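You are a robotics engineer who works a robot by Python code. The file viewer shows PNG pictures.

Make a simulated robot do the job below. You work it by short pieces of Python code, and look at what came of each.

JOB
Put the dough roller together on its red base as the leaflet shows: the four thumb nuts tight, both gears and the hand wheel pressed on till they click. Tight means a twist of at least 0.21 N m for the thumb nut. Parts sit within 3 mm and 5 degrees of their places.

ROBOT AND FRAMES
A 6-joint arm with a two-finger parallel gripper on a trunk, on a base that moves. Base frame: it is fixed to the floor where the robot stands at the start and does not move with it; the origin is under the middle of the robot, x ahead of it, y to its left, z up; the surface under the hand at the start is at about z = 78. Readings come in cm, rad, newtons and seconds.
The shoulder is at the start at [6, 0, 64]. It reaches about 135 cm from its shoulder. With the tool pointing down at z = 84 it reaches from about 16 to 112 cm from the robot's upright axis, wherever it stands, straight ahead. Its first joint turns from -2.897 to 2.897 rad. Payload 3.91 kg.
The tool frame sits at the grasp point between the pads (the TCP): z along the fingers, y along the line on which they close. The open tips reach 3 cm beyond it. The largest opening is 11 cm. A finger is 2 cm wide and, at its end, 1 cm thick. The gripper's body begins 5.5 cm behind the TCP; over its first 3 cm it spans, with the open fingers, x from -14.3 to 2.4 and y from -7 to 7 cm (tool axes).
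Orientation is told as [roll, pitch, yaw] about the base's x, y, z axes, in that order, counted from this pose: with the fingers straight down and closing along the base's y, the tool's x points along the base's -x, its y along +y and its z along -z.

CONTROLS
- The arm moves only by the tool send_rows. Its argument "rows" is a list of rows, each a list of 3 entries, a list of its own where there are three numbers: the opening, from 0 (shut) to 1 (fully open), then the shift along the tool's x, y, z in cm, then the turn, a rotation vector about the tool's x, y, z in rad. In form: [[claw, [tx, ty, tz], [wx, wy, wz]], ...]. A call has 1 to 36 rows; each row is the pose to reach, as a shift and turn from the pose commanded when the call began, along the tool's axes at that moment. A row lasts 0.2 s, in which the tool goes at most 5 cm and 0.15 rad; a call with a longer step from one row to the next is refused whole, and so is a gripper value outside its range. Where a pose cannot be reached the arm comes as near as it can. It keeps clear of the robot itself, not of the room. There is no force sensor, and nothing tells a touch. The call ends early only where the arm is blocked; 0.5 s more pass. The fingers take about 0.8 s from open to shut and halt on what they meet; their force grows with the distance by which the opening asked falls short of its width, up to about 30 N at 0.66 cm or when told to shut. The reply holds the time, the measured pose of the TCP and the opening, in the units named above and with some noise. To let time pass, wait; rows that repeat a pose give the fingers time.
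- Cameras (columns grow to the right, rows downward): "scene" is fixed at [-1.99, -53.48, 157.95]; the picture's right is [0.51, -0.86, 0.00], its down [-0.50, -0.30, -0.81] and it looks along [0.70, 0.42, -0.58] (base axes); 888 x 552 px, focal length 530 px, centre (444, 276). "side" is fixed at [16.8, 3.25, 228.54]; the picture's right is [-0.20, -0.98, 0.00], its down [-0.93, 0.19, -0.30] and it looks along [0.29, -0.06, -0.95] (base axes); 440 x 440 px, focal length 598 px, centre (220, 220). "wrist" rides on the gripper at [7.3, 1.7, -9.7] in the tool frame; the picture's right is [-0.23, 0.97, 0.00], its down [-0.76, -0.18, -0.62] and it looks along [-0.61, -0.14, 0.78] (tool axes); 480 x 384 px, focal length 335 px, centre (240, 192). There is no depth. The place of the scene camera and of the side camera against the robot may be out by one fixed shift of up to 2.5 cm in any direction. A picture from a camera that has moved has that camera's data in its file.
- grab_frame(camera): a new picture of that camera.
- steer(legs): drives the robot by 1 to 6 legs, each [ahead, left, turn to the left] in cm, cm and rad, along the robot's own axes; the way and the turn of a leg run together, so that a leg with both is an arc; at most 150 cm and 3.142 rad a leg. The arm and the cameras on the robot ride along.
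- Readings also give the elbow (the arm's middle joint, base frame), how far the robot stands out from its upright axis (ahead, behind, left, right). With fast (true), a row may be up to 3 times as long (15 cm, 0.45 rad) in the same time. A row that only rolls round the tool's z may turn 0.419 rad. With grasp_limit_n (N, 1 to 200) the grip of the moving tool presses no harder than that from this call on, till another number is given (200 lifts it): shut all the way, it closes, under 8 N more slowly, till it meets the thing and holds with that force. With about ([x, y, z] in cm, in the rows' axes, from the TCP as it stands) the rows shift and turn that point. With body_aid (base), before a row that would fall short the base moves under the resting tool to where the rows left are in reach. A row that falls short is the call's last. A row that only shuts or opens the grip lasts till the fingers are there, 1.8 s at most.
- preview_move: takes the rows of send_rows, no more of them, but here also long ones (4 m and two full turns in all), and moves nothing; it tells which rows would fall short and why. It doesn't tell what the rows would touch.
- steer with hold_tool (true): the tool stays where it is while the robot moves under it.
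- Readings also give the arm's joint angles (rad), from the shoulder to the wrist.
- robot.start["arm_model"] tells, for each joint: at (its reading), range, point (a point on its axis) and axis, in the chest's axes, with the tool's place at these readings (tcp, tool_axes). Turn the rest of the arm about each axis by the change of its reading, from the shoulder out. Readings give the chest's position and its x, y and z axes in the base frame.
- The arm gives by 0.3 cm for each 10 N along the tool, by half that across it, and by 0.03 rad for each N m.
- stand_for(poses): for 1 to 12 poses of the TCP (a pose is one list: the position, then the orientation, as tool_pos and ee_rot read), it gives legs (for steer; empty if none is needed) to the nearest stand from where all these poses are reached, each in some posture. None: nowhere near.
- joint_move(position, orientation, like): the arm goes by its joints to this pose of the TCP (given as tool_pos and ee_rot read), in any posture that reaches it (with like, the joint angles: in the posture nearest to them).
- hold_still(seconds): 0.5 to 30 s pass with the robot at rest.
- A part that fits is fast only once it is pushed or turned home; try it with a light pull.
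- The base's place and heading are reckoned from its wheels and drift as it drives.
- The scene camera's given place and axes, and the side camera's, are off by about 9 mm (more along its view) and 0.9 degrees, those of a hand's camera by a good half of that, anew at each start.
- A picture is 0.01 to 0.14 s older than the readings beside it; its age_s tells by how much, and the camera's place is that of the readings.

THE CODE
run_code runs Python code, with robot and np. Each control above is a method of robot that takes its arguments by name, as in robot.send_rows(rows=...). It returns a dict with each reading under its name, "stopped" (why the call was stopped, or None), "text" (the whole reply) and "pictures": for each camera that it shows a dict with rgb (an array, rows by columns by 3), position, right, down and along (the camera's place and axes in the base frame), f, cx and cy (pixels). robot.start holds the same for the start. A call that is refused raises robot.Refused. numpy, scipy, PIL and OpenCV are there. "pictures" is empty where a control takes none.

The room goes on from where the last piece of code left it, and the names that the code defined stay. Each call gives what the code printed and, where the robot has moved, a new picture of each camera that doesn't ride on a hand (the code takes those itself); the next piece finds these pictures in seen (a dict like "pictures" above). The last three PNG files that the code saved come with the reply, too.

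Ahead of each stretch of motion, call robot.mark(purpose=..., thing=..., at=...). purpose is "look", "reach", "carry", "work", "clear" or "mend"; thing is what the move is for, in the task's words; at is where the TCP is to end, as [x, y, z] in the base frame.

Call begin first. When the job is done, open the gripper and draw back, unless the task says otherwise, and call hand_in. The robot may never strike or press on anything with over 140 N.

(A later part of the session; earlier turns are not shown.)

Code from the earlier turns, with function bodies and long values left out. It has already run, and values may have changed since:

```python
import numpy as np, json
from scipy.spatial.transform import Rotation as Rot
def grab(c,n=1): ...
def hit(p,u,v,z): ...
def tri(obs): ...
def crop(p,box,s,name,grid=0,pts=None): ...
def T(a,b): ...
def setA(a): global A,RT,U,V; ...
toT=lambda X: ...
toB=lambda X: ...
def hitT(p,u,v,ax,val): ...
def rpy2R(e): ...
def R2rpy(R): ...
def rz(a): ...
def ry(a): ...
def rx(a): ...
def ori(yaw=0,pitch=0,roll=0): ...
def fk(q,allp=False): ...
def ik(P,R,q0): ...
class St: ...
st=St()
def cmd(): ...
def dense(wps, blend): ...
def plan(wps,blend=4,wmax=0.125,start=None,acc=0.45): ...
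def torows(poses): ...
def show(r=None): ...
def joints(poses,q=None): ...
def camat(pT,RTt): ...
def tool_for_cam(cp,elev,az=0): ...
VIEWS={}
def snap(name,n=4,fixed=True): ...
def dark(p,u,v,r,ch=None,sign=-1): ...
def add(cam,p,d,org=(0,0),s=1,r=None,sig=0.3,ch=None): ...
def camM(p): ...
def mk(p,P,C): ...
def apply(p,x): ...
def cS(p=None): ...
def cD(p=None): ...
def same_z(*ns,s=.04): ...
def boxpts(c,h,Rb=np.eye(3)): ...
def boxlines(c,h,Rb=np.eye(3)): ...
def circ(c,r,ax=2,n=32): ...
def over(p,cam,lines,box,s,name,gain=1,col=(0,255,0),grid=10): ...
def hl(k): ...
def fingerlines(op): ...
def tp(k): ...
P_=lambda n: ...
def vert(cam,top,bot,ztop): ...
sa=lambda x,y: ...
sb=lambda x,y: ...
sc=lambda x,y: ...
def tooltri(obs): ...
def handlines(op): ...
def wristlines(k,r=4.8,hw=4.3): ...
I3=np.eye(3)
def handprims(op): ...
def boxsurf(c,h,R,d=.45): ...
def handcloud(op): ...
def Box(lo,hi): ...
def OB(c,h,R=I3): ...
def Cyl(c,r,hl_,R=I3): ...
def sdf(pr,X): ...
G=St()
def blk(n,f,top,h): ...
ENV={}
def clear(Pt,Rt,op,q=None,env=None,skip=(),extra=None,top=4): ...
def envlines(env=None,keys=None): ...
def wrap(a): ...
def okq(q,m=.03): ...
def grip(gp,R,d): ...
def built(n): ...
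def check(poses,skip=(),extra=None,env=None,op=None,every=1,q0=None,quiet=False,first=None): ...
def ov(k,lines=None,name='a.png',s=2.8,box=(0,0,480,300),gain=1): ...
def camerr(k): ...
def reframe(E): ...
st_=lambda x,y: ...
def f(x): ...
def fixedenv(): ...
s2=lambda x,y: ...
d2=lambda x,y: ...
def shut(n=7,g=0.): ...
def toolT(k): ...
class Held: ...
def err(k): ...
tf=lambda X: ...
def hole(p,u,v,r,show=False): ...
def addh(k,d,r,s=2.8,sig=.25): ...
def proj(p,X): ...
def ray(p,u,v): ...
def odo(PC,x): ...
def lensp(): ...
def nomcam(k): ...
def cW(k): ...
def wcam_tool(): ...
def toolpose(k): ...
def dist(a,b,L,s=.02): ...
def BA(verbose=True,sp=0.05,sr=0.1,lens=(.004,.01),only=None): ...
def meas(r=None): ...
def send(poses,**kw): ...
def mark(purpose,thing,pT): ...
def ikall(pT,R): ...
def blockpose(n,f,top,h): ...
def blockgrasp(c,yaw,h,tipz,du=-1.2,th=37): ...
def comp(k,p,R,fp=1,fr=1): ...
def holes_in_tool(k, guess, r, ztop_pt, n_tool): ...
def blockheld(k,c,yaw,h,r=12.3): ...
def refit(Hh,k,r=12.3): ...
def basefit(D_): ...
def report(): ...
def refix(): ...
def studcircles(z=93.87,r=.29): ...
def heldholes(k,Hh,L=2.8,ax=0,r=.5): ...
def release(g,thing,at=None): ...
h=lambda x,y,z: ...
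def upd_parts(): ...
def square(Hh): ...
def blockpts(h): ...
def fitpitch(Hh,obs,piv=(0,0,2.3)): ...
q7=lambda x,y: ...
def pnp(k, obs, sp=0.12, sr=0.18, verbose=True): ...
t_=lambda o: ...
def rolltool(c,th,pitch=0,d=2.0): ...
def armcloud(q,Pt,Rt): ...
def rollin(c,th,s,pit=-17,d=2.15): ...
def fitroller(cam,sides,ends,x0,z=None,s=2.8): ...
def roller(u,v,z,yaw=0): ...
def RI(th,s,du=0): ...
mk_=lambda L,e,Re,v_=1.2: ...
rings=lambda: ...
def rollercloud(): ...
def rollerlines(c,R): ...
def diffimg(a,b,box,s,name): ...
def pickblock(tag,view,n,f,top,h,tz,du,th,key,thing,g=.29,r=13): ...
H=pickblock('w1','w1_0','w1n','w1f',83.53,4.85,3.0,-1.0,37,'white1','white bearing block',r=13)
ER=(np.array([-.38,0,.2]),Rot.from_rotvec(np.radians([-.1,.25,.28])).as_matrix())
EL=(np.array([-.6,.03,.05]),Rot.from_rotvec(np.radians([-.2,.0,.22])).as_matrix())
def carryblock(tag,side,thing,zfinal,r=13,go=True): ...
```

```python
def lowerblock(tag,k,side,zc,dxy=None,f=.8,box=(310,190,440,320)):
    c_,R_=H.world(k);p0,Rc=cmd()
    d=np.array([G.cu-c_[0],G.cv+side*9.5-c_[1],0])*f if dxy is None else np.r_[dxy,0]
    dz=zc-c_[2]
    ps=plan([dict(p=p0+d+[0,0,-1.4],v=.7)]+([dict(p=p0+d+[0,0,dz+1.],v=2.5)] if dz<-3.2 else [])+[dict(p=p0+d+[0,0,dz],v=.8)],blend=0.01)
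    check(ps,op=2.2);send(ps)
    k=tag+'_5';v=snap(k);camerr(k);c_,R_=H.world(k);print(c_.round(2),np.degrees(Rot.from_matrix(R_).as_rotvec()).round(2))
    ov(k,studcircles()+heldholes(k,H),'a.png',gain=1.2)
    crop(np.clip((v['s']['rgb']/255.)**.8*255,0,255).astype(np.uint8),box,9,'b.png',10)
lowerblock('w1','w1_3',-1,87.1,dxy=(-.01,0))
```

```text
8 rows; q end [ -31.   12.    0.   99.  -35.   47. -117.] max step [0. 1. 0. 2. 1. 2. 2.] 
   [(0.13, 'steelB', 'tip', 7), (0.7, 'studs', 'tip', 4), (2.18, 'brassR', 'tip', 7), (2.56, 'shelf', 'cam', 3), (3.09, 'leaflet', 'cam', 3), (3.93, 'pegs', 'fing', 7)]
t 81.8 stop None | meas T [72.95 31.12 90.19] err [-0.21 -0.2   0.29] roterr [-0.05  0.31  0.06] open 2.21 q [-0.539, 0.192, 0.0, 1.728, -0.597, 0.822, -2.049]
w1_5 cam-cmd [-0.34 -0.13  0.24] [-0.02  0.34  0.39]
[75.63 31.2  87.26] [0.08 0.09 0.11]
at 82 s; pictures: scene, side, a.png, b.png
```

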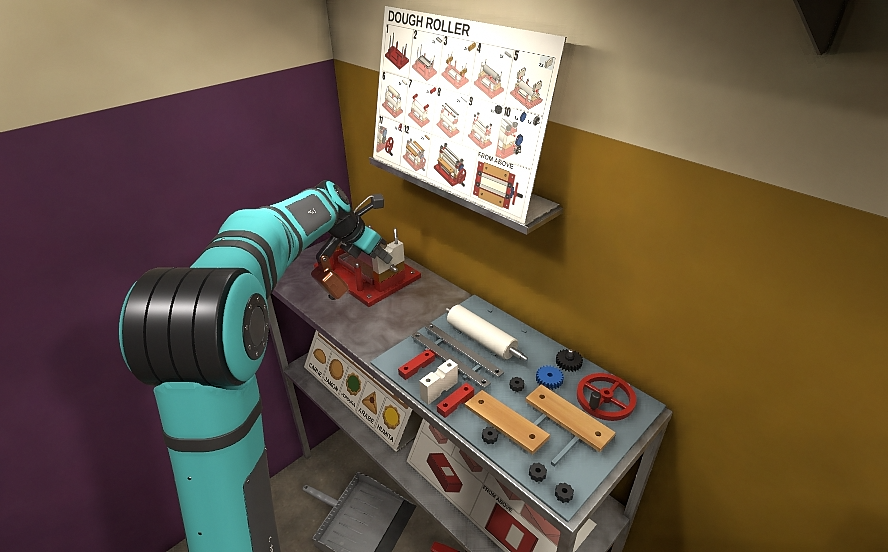

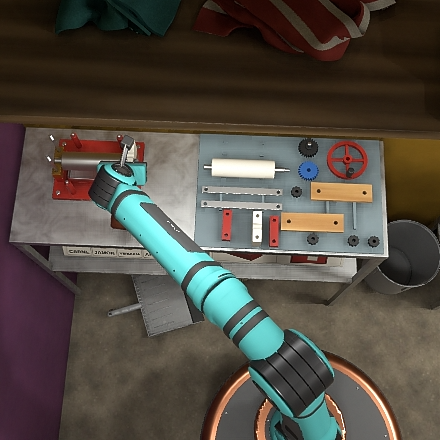

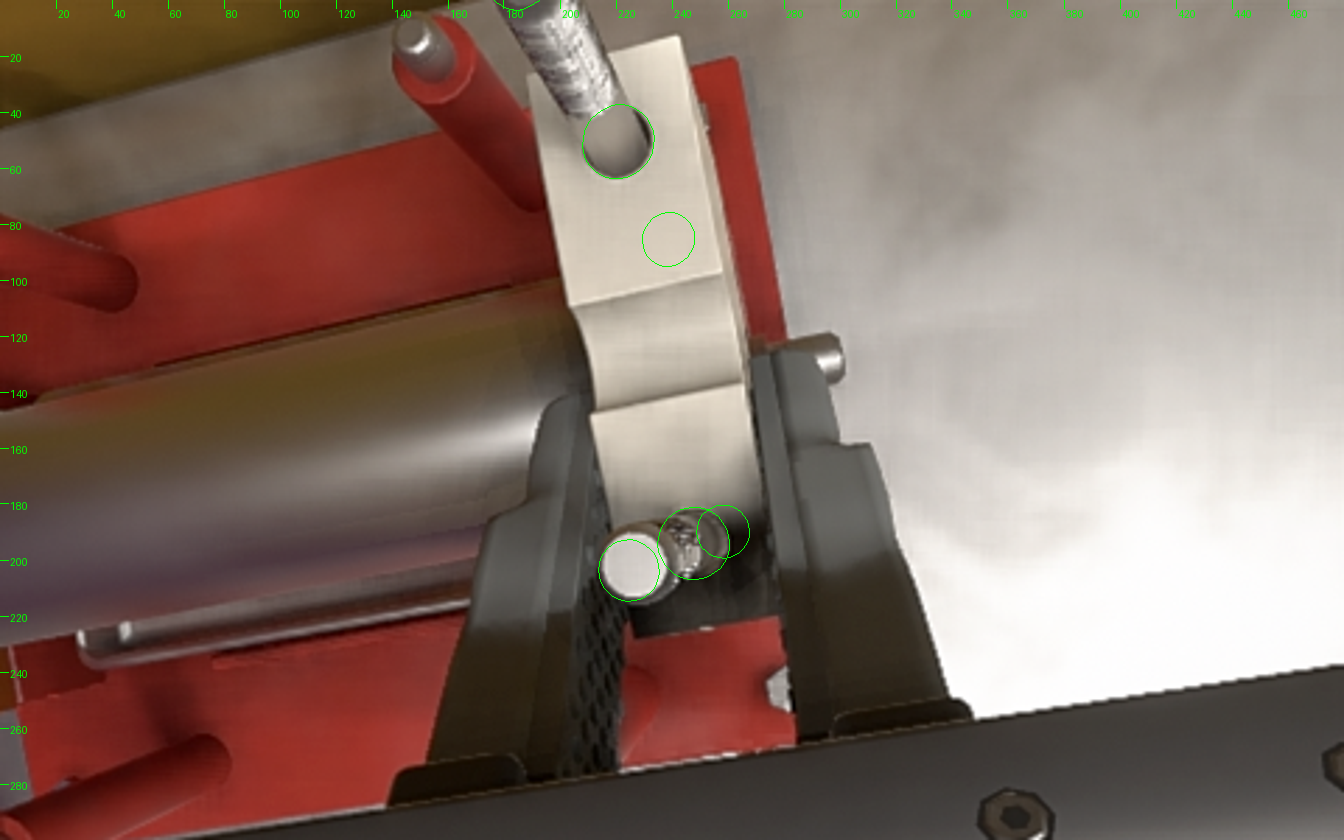

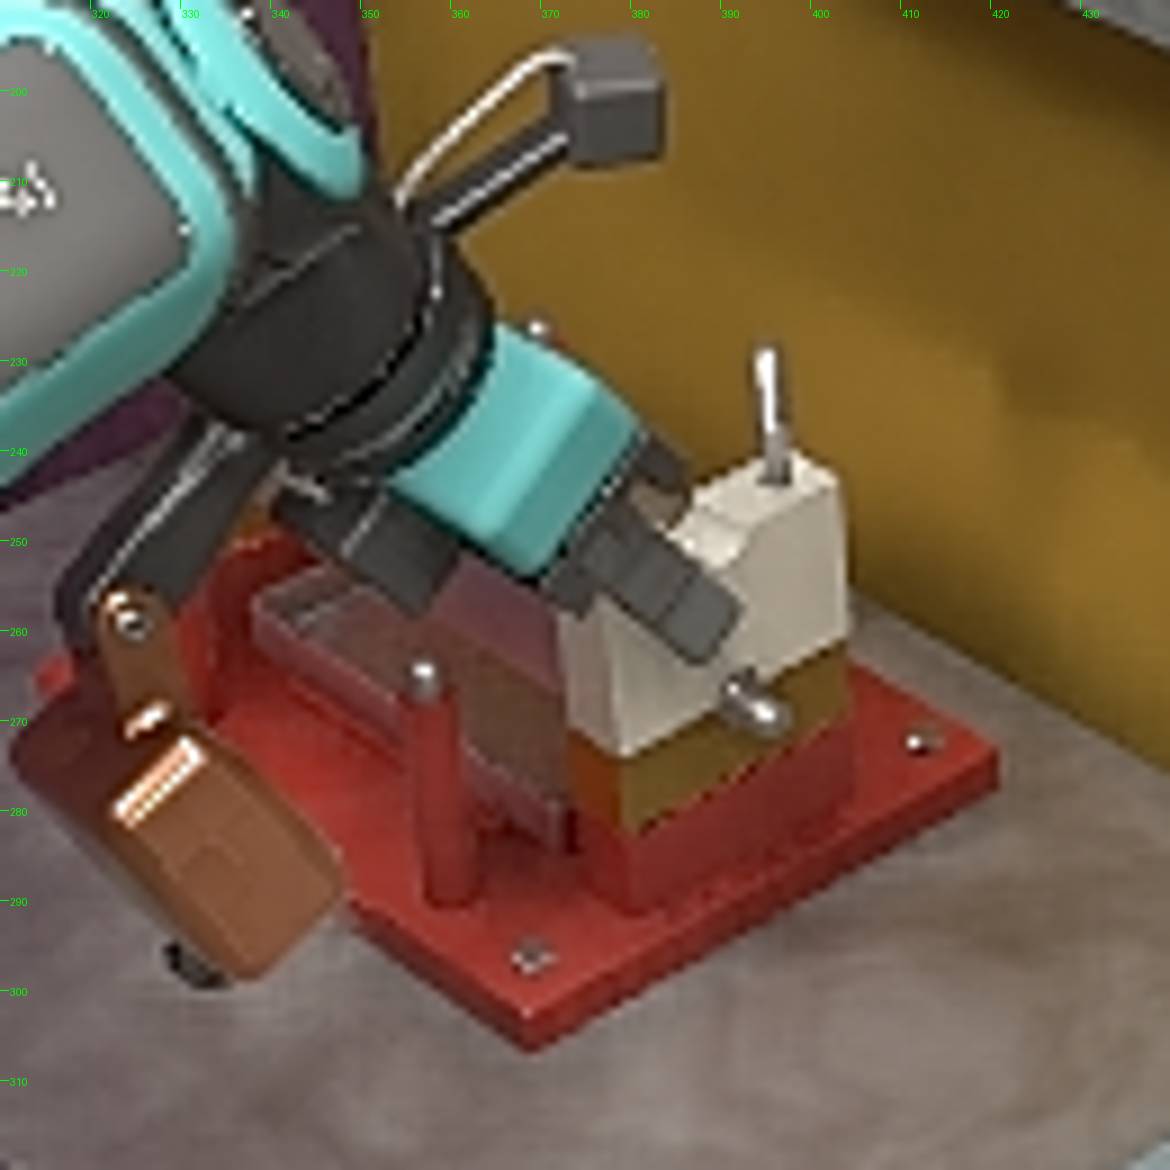

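```python
import inspect
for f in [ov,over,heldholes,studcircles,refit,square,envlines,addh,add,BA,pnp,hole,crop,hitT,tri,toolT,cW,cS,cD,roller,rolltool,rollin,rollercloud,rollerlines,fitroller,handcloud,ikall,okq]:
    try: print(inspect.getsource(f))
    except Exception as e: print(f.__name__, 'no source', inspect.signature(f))
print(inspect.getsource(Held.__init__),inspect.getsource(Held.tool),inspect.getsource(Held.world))
for k in ['w1_0','w1_1','w1_5']: 
    print(k,toT(VIEWS[k]['cmd'][0]).round(2));camerr(k)
print(cmd()[0],st.g)
```

```text
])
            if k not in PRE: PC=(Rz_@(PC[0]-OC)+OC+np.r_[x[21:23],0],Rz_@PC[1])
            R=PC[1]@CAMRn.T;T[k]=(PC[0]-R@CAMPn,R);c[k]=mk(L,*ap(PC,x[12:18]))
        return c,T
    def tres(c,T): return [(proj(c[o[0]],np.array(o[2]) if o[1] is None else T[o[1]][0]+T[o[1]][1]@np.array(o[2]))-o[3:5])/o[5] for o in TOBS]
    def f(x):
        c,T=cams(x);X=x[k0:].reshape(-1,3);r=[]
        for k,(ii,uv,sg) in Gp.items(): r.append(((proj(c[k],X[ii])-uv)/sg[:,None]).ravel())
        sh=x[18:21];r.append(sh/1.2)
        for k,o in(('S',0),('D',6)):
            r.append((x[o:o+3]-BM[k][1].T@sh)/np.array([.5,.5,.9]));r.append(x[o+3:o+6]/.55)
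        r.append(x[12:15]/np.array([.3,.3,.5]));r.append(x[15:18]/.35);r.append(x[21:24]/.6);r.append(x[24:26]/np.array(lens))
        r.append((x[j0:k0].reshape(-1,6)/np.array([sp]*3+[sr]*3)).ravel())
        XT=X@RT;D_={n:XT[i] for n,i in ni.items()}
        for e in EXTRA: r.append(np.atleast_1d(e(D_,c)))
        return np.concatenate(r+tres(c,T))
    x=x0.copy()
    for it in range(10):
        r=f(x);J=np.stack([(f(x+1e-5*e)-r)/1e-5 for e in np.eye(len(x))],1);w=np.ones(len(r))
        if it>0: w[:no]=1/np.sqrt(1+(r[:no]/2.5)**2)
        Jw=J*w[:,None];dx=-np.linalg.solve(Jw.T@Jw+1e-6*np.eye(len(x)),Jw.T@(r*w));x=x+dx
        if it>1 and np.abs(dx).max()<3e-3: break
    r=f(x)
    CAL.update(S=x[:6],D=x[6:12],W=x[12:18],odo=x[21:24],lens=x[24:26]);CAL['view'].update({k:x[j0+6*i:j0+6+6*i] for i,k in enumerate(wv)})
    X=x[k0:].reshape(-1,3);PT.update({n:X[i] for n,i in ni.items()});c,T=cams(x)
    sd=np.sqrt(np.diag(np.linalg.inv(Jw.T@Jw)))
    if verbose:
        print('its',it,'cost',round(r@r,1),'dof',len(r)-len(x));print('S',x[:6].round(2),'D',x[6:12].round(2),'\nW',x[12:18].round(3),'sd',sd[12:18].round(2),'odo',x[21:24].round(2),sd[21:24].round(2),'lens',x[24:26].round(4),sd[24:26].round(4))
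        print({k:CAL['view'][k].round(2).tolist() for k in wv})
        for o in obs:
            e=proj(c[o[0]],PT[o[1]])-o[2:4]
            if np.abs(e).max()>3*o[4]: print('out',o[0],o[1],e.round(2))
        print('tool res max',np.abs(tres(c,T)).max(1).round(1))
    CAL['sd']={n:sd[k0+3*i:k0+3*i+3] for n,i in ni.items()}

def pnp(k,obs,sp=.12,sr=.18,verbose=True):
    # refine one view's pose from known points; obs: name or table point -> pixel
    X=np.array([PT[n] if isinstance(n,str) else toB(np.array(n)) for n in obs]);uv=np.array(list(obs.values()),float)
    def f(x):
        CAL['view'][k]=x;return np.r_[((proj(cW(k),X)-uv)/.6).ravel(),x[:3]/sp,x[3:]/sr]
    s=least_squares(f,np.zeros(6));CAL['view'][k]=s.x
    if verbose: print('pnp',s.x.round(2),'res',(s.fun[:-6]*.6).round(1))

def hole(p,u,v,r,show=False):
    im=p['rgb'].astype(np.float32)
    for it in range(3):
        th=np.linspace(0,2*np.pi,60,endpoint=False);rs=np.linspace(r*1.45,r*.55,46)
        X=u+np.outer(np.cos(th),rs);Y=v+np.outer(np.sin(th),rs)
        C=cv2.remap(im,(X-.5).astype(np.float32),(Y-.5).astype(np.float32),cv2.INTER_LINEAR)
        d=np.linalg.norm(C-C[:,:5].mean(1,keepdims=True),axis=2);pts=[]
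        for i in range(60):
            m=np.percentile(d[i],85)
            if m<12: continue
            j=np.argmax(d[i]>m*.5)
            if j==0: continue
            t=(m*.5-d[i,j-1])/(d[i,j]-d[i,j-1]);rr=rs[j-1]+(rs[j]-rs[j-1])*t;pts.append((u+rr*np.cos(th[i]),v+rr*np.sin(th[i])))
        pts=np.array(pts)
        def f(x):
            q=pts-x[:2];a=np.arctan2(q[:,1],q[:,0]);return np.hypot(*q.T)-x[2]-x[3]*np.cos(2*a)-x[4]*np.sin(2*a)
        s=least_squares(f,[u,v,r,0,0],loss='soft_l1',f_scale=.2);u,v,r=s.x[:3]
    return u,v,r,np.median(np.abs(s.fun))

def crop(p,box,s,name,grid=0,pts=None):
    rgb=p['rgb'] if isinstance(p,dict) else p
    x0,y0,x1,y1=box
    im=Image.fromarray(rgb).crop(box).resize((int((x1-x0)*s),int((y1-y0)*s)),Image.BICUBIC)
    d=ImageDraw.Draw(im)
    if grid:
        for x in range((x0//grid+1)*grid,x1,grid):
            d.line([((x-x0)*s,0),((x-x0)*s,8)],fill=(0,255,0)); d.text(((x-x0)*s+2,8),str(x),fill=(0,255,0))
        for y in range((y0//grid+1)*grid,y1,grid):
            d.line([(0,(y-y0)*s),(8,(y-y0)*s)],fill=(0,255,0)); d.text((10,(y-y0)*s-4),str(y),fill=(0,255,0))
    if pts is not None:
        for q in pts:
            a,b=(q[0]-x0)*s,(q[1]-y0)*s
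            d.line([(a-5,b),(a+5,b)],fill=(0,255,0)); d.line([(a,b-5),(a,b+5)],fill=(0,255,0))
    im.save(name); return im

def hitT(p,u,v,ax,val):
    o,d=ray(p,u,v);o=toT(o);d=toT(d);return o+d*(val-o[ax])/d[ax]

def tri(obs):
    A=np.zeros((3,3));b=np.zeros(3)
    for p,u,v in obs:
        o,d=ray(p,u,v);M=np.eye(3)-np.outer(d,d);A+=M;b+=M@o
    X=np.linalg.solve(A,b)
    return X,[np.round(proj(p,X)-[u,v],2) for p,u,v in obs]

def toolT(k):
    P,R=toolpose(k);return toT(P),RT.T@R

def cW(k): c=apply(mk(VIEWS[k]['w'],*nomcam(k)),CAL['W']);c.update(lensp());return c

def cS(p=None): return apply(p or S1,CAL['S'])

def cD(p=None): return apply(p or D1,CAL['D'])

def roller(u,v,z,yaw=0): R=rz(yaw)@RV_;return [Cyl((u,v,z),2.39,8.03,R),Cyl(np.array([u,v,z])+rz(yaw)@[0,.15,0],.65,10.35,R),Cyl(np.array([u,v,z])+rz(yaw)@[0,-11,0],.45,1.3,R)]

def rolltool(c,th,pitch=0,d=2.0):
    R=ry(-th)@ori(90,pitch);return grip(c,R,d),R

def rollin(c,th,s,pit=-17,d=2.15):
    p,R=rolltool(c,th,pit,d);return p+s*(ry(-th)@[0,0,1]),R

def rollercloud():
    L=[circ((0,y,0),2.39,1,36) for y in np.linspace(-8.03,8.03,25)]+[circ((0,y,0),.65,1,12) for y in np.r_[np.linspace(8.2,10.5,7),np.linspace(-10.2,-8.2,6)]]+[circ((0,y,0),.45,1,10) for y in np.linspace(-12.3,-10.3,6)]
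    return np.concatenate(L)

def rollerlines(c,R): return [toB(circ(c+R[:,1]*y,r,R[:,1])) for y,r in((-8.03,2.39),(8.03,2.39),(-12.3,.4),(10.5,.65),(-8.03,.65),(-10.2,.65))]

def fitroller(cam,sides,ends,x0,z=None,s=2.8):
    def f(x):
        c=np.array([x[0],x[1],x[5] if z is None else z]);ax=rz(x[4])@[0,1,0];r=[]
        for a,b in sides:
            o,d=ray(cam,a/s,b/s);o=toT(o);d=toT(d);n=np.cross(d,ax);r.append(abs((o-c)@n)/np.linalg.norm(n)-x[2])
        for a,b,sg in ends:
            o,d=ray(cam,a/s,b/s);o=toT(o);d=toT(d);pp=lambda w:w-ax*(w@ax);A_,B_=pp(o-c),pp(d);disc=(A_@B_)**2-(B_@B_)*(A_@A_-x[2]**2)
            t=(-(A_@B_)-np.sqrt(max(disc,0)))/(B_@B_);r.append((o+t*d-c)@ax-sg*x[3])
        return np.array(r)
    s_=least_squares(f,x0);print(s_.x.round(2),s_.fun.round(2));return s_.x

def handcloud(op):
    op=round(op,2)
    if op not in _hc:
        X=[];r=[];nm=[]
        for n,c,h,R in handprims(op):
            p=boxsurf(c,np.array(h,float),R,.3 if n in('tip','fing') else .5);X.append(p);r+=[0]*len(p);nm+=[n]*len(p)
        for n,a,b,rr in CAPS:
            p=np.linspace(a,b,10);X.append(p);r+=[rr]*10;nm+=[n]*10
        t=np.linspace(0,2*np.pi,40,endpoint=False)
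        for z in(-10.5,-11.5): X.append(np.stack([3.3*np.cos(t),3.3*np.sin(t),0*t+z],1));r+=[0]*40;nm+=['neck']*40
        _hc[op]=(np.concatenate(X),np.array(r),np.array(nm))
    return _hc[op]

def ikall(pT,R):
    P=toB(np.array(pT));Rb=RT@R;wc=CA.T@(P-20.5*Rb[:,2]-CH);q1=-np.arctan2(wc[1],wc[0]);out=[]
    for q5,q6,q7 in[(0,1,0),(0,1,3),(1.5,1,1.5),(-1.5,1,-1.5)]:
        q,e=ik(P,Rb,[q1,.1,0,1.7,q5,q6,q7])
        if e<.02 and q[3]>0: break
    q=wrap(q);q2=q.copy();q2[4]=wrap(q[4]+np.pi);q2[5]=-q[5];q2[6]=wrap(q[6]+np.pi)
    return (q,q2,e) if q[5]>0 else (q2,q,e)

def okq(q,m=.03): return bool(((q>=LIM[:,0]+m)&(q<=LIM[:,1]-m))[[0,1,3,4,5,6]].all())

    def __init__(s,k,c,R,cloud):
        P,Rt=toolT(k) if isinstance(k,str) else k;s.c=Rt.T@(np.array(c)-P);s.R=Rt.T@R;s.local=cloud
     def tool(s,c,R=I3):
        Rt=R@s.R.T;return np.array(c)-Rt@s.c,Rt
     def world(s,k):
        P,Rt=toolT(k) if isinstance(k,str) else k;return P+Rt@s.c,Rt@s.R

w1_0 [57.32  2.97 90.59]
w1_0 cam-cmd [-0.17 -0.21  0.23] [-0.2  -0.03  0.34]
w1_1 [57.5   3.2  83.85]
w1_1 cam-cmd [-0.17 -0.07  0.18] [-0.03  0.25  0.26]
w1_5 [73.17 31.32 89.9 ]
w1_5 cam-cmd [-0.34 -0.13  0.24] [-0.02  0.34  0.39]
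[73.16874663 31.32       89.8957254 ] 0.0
at 82 s; pictures: none, as the robot has not moved
```

```python
from PIL import Image
v=VIEWS['w1_5']
Image.fromarray(v['s']['rgb'].astype(np.uint8)).resize((1776,1104),Image.LANCZOS).save('a.png')
Image.fromarray(v['w']['rgb'].astype(np.uint8)).resize((1344,1075),Image.LANCZOS).save('b.png')
Image.fromarray(VIEWS['start']['d']['rgb'].astype(np.uint8)).resize((1100,1100),Image.LANCZOS).save('c.png')
```

```text
at 82 s; pictures: a.png, b.png, c.png
```

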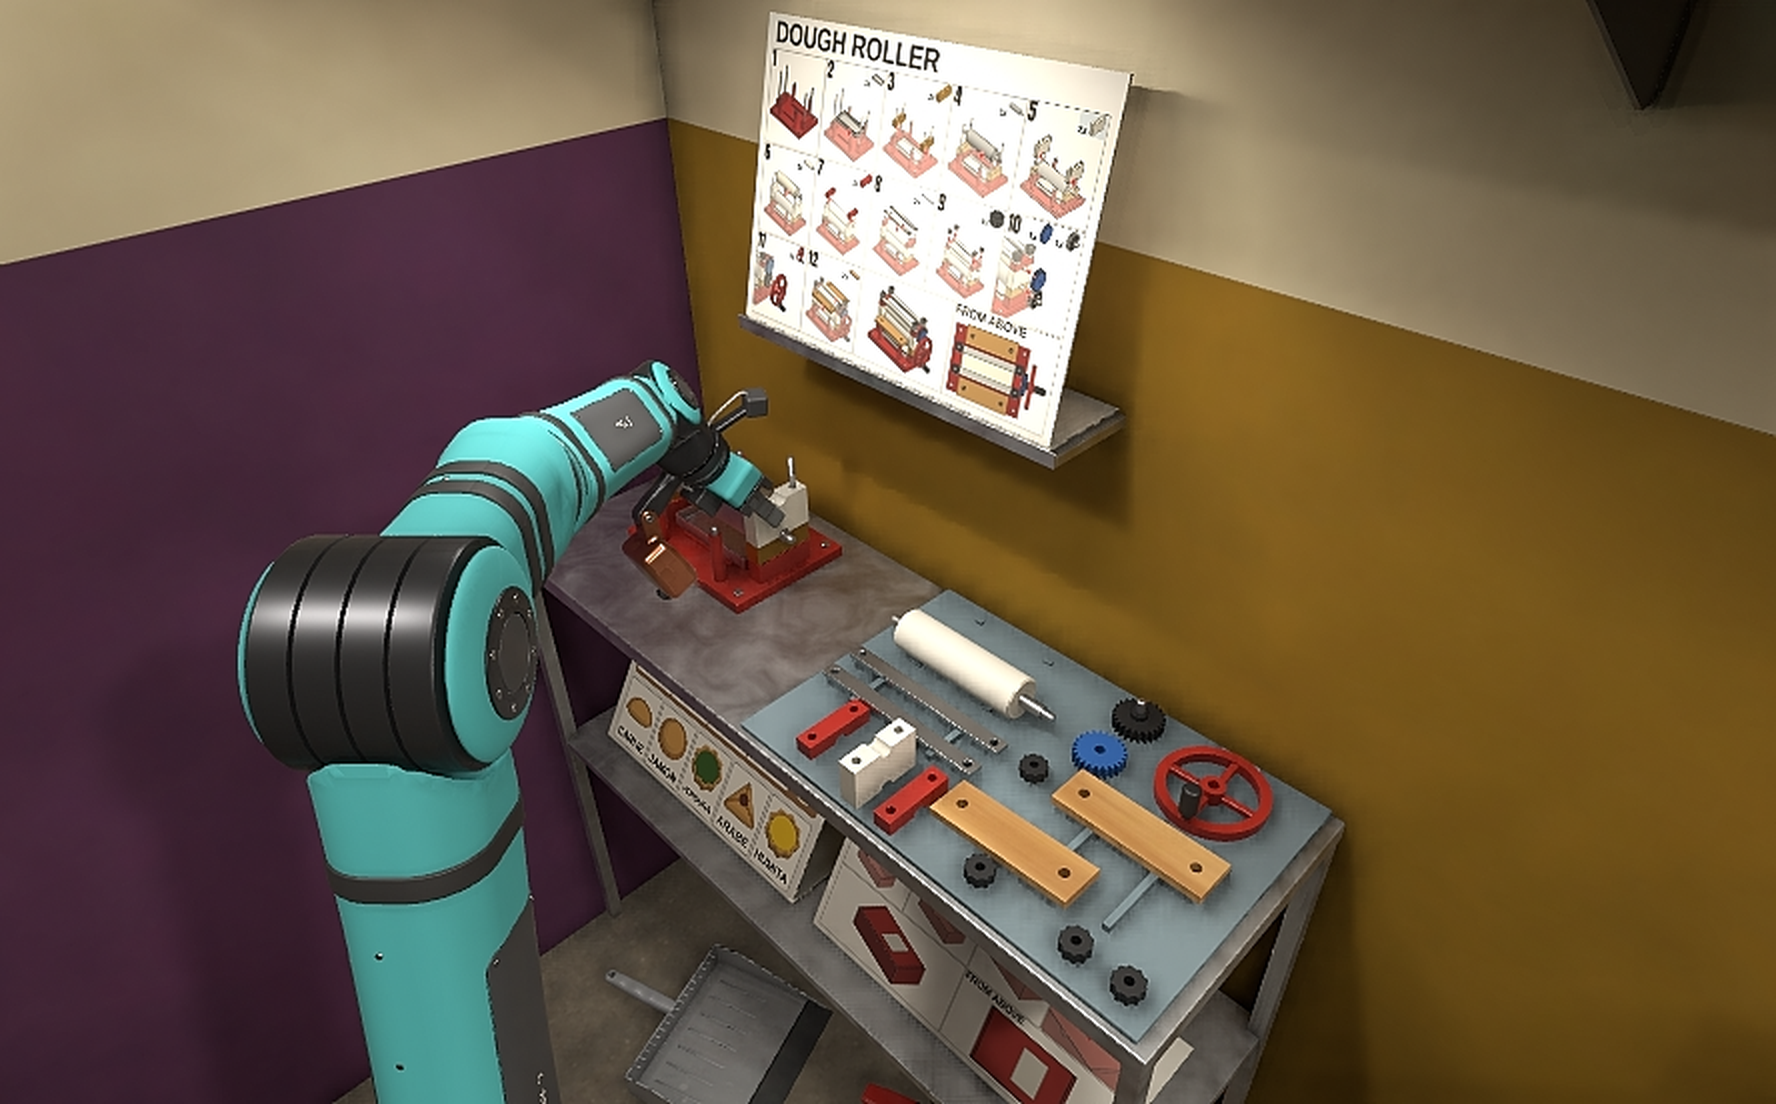

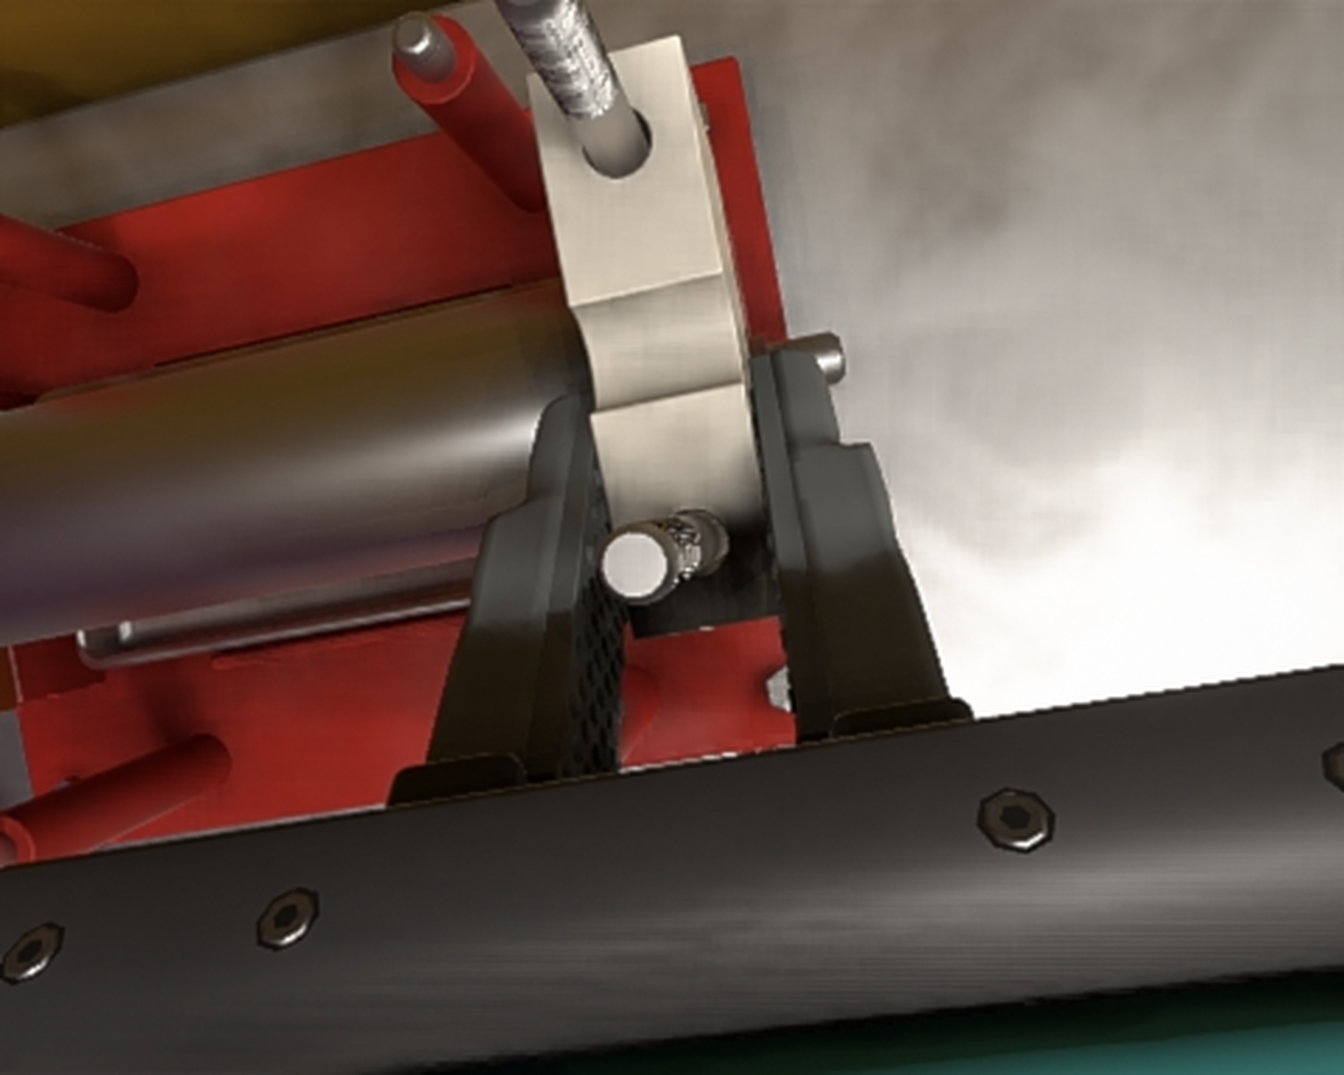

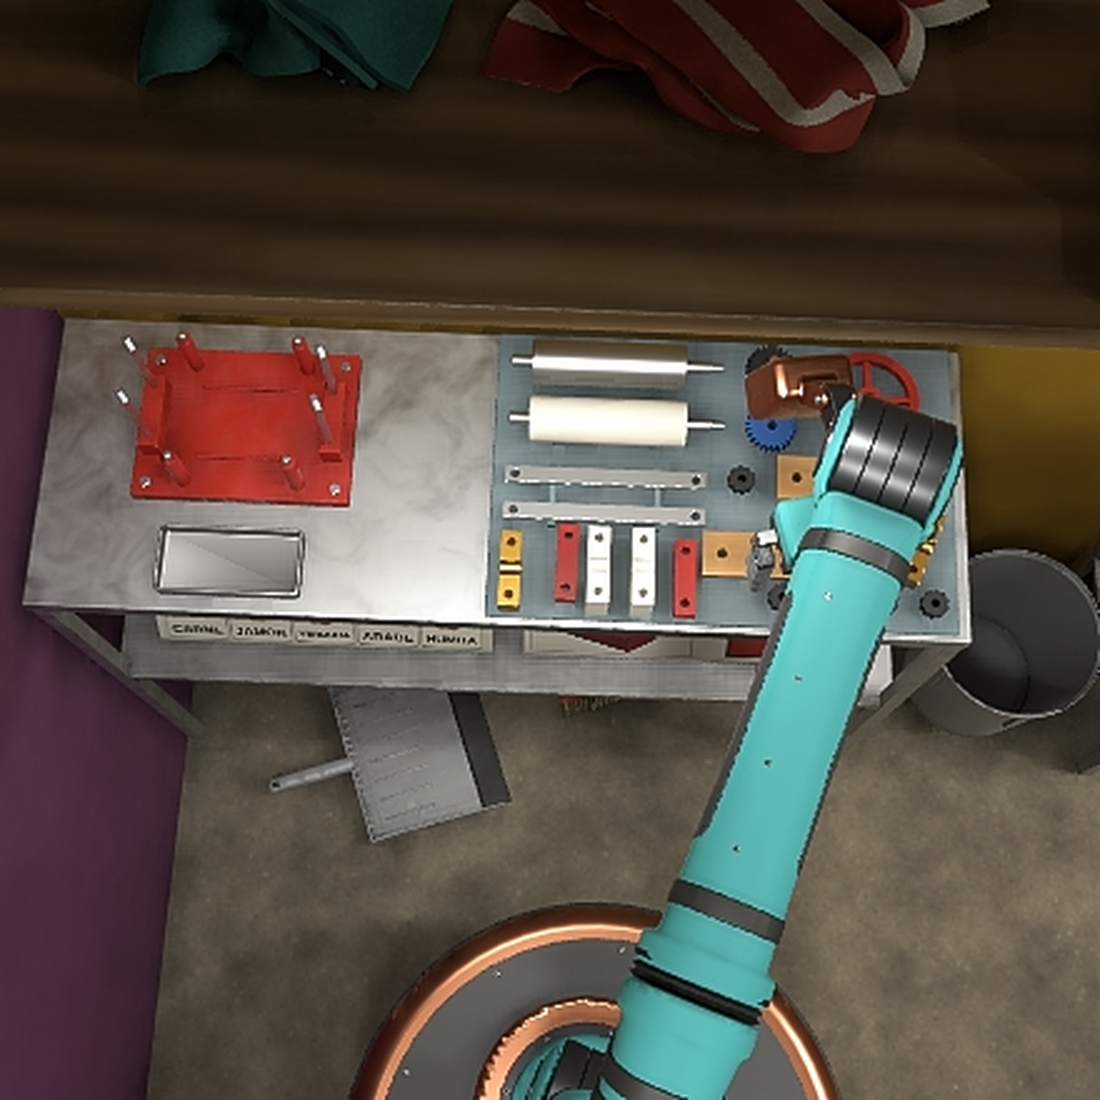

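```python
ENV['whiteR']=[OB((G.cu,G.cv-9.5,87.15),(4,1.09,2.43))]
bc,by=blockpose('w2n','w2f',83.53,4.85);print(bc,by)
pg,Rg=blockgrasp(bc,by,4.85,3.0,-1.0,37);pc,Rc=comp('w1_0',pg,Rg,1,.6)
p0,R0_=cmd()
ps=plan([dict(p=p0-7.5*R0_[:,2],v=3),dict(p=(60,14,96)),dict(p=pc+[0,0,8],R=Rc,g=.29),dict(p=pc+[0,0,6.7],v=2)],blend=[4,8,1.2],start=(p0,R0_,.28))
check(ps,first=(p0,R0_,.28));print(np.degrees(ikall(pg,Rg)[0]).round())
print(clear(pg,Rg,3.2,ikall(pg,Rg)[0],top=6))
```

```text
[60.12107047 -1.5268393  81.105     ] -0.1483030159243192
13 rows; q end [ -11.  -19.    0.  130.  -24.   38. -140.] max step [4. 4. 0. 4. 2. 2. 5.] 
   [(0.45, 'whiteR', 'tip', 0), (0.79, 'studs', 'tip', 2), (1.03, 'steelB', 'tip', 0), (2.94, 'brassR', 'tip', 0)]
[ -11.  -17.    0.  135.  -29.   31. -135.]
[(0.52, 'white2', 'tip'), (1.11, 'red2', 'tip'), (2.4, 'mat', 'tip'), (3.08, 'table', 'tip'), (4.14, 'red1', 'tip'), (4.18, 'board1', 'tip')]
at 82 s; pictures: none, as the robot has not moved
```

```python
release(.28,'white block',p0-7.5*R0_[:,2])
mark('reach','second white block',pg);send(ps)
k='w2_0';v=snap(k);camerr(k)
ov(k,[toB(circ(P_(n),.5)) for n in('w2n','w2f','r2n','r2f','r1n','r1f')]+envlines(keys=['white2']),'a.png')
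crop(v['s']['rgb'],(310,190,440,320),9,'b.png',10)
```

```text
t 82.4 stop None | meas T [73.02 31.08 89.98] err [-0.14 -0.24  0.08] roterr [-0.05  0.54  0.  ] open 3.1 q [-0.538, 0.192, 0.0, 1.73, -0.597, 0.82, -2.049]
t 86.1 stop None | meas T [57.28 -1.48 90.78] err [-0.2  -0.16  0.23] roterr [0.07 0.48 0.23] open 3.1 q [-0.194, -0.342, 0.0, 2.257, -0.4, 0.672, -2.475]
w2_0 cam-cmd [-0.2  -0.05  0.09] [-0.06  0.52  0.52]
at 86 s; pictures: scene, side, a.png, b.png
```

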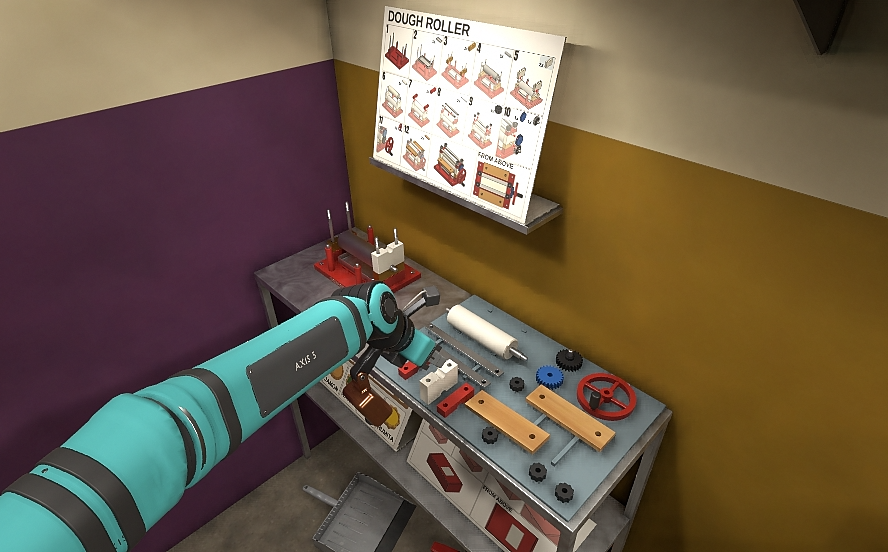

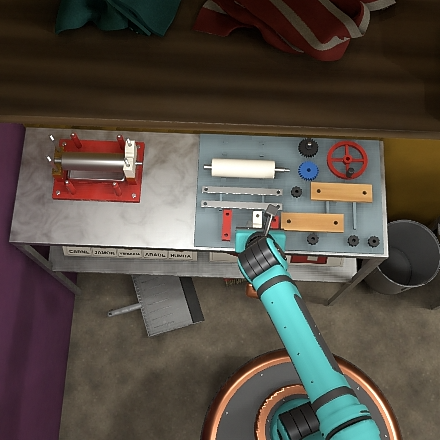

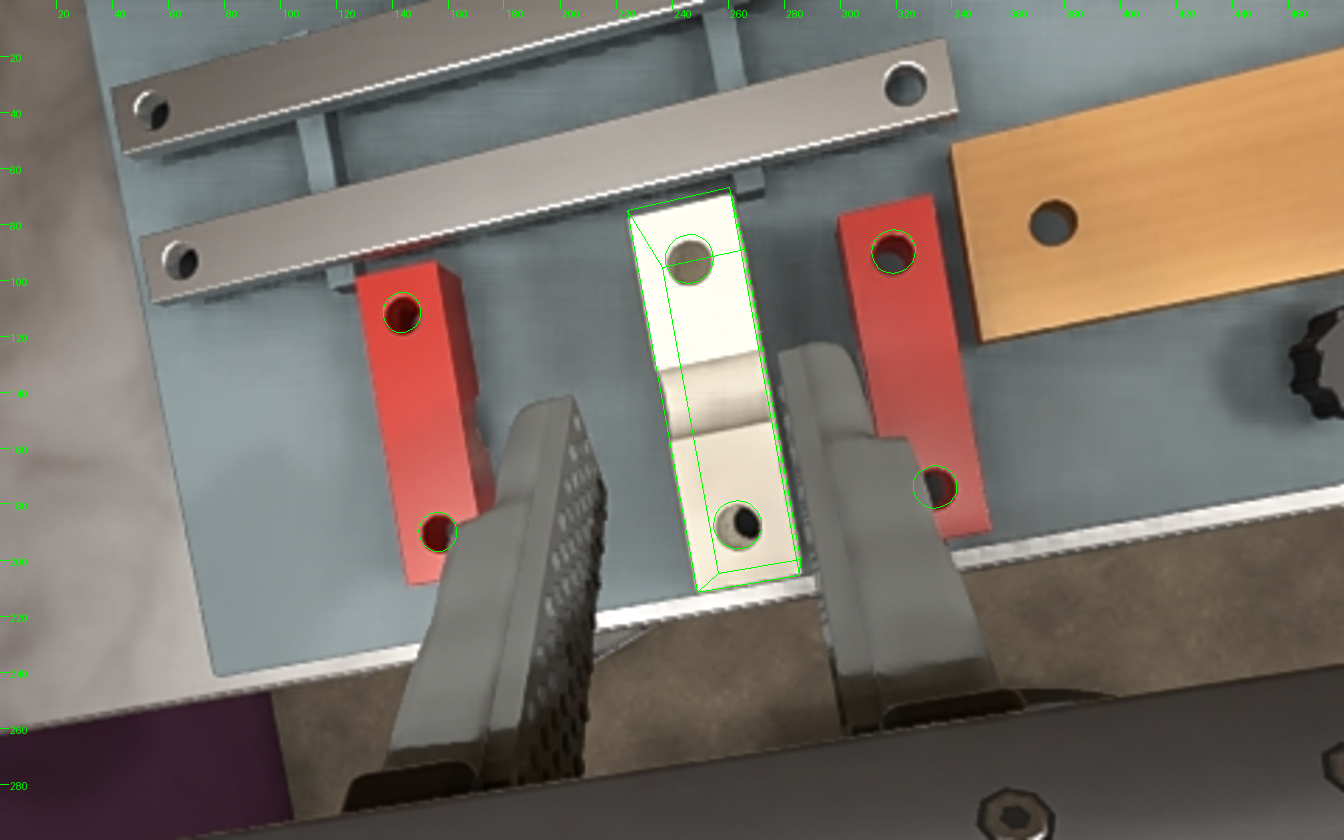

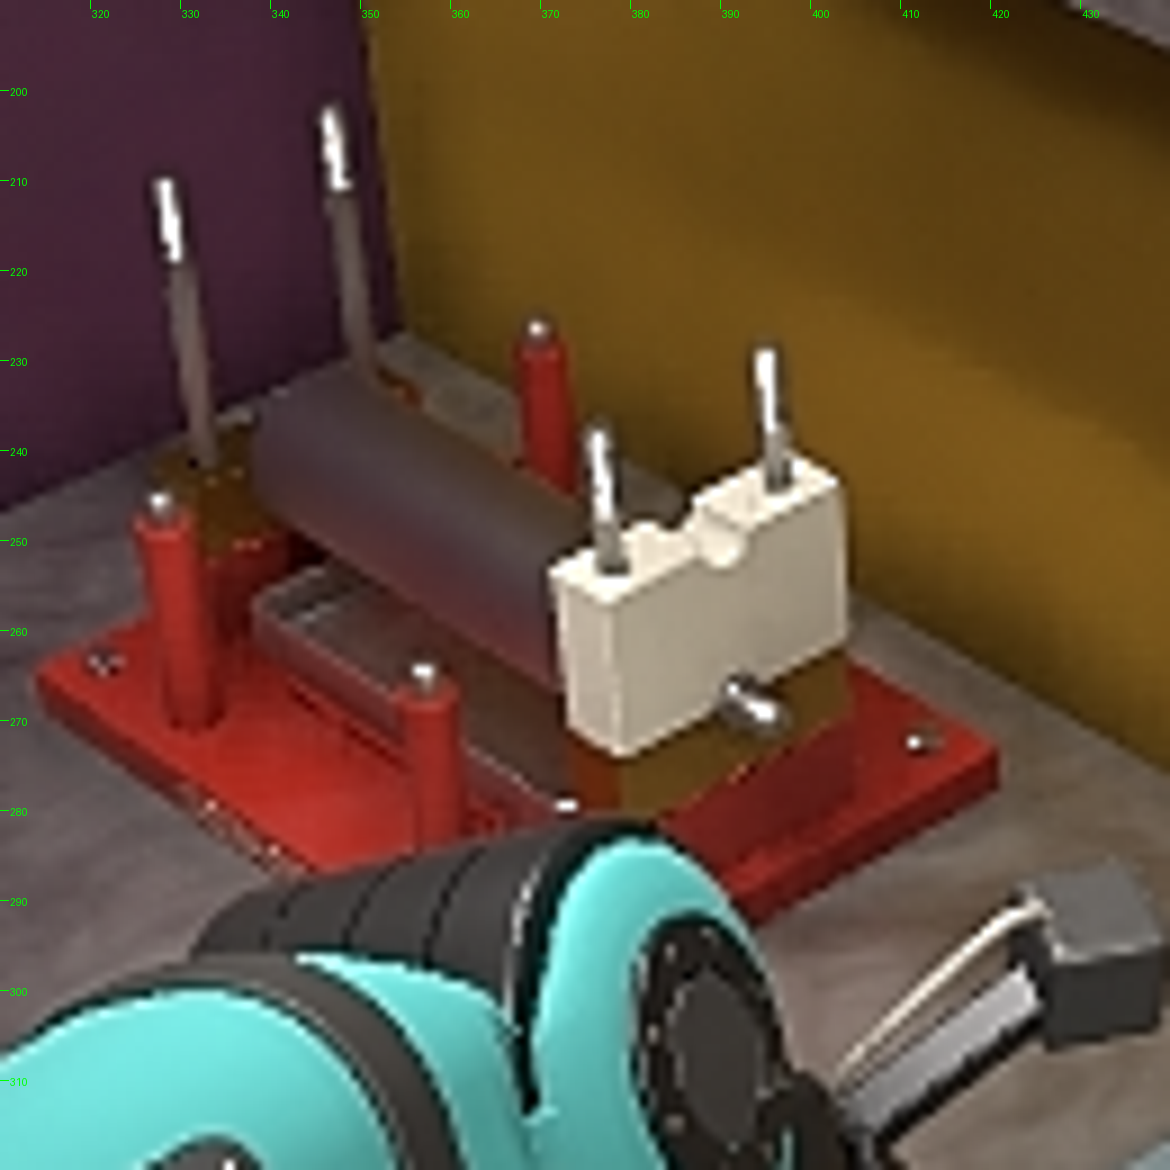

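```python
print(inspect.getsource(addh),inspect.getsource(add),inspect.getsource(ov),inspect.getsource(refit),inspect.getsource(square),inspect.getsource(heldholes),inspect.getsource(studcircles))
addh('w2_0',dict(w2f=(689,262),w2n=(738,526),r2f=(893,253),r1f=(402,314),t1l=(180,261),t2l=(151,111),t1r=(905,84),o1l=(1053,223)),7.5)
BA(sp=.09,sr=.13);camerr('w2_0')
for n in('w2f','w2n','r2f','r2n','r1f','r1n','t1l','t1r','t2l','t2r','o1l'): print(n,P_(n).round(2))
```

```text
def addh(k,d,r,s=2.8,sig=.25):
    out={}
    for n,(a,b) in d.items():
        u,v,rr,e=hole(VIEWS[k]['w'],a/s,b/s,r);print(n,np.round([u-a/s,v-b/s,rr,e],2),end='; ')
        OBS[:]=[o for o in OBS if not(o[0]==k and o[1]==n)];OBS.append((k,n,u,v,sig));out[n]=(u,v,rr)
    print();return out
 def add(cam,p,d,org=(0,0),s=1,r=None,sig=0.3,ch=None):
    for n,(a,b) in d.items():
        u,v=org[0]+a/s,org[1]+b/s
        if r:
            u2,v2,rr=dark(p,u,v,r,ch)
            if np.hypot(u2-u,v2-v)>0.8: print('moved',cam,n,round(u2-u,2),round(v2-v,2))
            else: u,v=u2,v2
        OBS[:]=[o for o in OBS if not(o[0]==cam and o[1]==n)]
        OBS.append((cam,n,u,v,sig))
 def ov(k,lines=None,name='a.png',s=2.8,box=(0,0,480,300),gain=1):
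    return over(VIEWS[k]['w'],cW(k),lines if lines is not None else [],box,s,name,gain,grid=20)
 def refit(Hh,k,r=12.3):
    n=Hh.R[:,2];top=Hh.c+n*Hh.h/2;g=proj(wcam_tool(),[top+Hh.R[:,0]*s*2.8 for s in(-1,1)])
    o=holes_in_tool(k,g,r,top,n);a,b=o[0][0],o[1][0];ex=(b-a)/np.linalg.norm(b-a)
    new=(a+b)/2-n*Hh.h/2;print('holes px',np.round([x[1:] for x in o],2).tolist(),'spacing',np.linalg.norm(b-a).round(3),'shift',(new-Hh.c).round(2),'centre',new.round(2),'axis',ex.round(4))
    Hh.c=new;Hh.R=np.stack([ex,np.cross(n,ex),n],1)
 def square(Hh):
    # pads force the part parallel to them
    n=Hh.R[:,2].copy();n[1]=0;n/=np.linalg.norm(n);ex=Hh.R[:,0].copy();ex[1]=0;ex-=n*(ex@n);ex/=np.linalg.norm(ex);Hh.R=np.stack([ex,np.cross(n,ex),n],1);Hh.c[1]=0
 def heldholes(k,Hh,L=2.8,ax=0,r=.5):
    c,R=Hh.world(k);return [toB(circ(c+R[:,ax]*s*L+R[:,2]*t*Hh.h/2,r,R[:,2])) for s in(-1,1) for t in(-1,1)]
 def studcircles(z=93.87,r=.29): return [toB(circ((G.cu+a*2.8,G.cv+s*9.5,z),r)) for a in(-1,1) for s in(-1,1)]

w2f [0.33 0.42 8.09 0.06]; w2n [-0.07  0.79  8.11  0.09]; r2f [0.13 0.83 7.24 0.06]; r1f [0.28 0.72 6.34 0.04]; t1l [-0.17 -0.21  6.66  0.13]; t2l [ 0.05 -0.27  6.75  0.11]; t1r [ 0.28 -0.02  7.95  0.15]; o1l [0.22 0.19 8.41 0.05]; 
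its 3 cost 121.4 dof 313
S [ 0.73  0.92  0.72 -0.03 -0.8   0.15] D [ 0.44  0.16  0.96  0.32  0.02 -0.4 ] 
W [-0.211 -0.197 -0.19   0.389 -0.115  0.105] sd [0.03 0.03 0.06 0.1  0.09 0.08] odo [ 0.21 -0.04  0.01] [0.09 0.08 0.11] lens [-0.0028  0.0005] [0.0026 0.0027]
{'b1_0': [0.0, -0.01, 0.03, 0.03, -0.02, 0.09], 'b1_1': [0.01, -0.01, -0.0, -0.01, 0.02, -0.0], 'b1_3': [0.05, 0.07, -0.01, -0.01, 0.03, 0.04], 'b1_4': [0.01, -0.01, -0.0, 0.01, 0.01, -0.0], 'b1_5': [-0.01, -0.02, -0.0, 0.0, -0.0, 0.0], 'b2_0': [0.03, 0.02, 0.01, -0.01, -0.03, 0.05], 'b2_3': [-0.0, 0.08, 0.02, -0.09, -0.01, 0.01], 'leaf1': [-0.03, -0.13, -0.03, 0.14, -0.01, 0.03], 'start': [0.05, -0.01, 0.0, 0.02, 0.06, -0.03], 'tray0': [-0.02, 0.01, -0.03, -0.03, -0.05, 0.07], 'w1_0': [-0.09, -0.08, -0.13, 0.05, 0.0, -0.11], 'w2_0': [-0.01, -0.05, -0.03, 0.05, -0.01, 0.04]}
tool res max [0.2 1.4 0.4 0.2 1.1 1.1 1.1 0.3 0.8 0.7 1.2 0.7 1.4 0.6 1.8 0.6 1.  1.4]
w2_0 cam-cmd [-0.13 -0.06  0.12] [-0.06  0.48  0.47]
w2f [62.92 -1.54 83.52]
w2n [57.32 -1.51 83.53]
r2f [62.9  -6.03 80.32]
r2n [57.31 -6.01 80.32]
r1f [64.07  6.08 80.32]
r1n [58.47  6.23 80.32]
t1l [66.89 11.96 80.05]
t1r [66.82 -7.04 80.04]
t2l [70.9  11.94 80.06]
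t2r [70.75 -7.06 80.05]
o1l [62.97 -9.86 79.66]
at 86 s; pictures: none, as the robot has not moved
```

```python
H=pickblock('w2','w2_0','w2n','w2f',83.53,4.85,3.0,-1.0,37,'white2','second white block')
if H: carryblock('w2',+1,'second white block',87.15,go=False)
```

```text
5 rows; q end [ -11.  -17.    0.  135.  -30.   30. -133.] max step [0. 1. 0. 2. 2. 2. 2.] 
   [(0.45, 'white2', 'tip', 3), (1.08, 'red2', 'tip', 4), (2.28, 'mat', 'tip', 4), (2.96, 'table', 'tip', 4)]
t 87.7 stop None | meas T [57.45 -1.64 84.21] err [ 0.   -0.19  0.25] roterr [0.05 0.16 0.21] open 3.1 q [-0.192, -0.304, 0.0, 2.358, -0.501, 0.534, -2.358]
off [ 0.   -0.03  0.06] [ 0.13 -0.13  0.13]
t 88.8 stop None | meas T [57.44 -1.64 84.2 ] err [-0.01 -0.18  0.24] roterr [0.01 0.33 0.35] open 2.22 q [-0.192, -0.302, 0.0, 2.358, -0.501, 0.538, -2.36]
w2_2 cam-cmd [-0.1  -0.1   0.04] [-0.1   0.27  0.68]
holes px [[247.66, 194.21, 12.71], [221.62, 52.73, 12.0]] spacing 5.578 shift [-0.   -0.01 -0.  ] centre [ 0.44 -0.01  4.04] axis [0.7984 0.003  0.6021]
19 rows; q end [ -40.   25.    0.   70.  -32.   65. -118.] max step [4. 4. 0. 6. 2. 4. 5.] 
   [(0.3, 'studs', 'held', 18), (0.79, 'mat', 'held', 0), (1.47, 'table', 'held', 0), (1.8, 'tie1', 'held', 0), (2.07, 'red2', 'tip', 0)]
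at 89 s; pictures: scene, side, a.png
```

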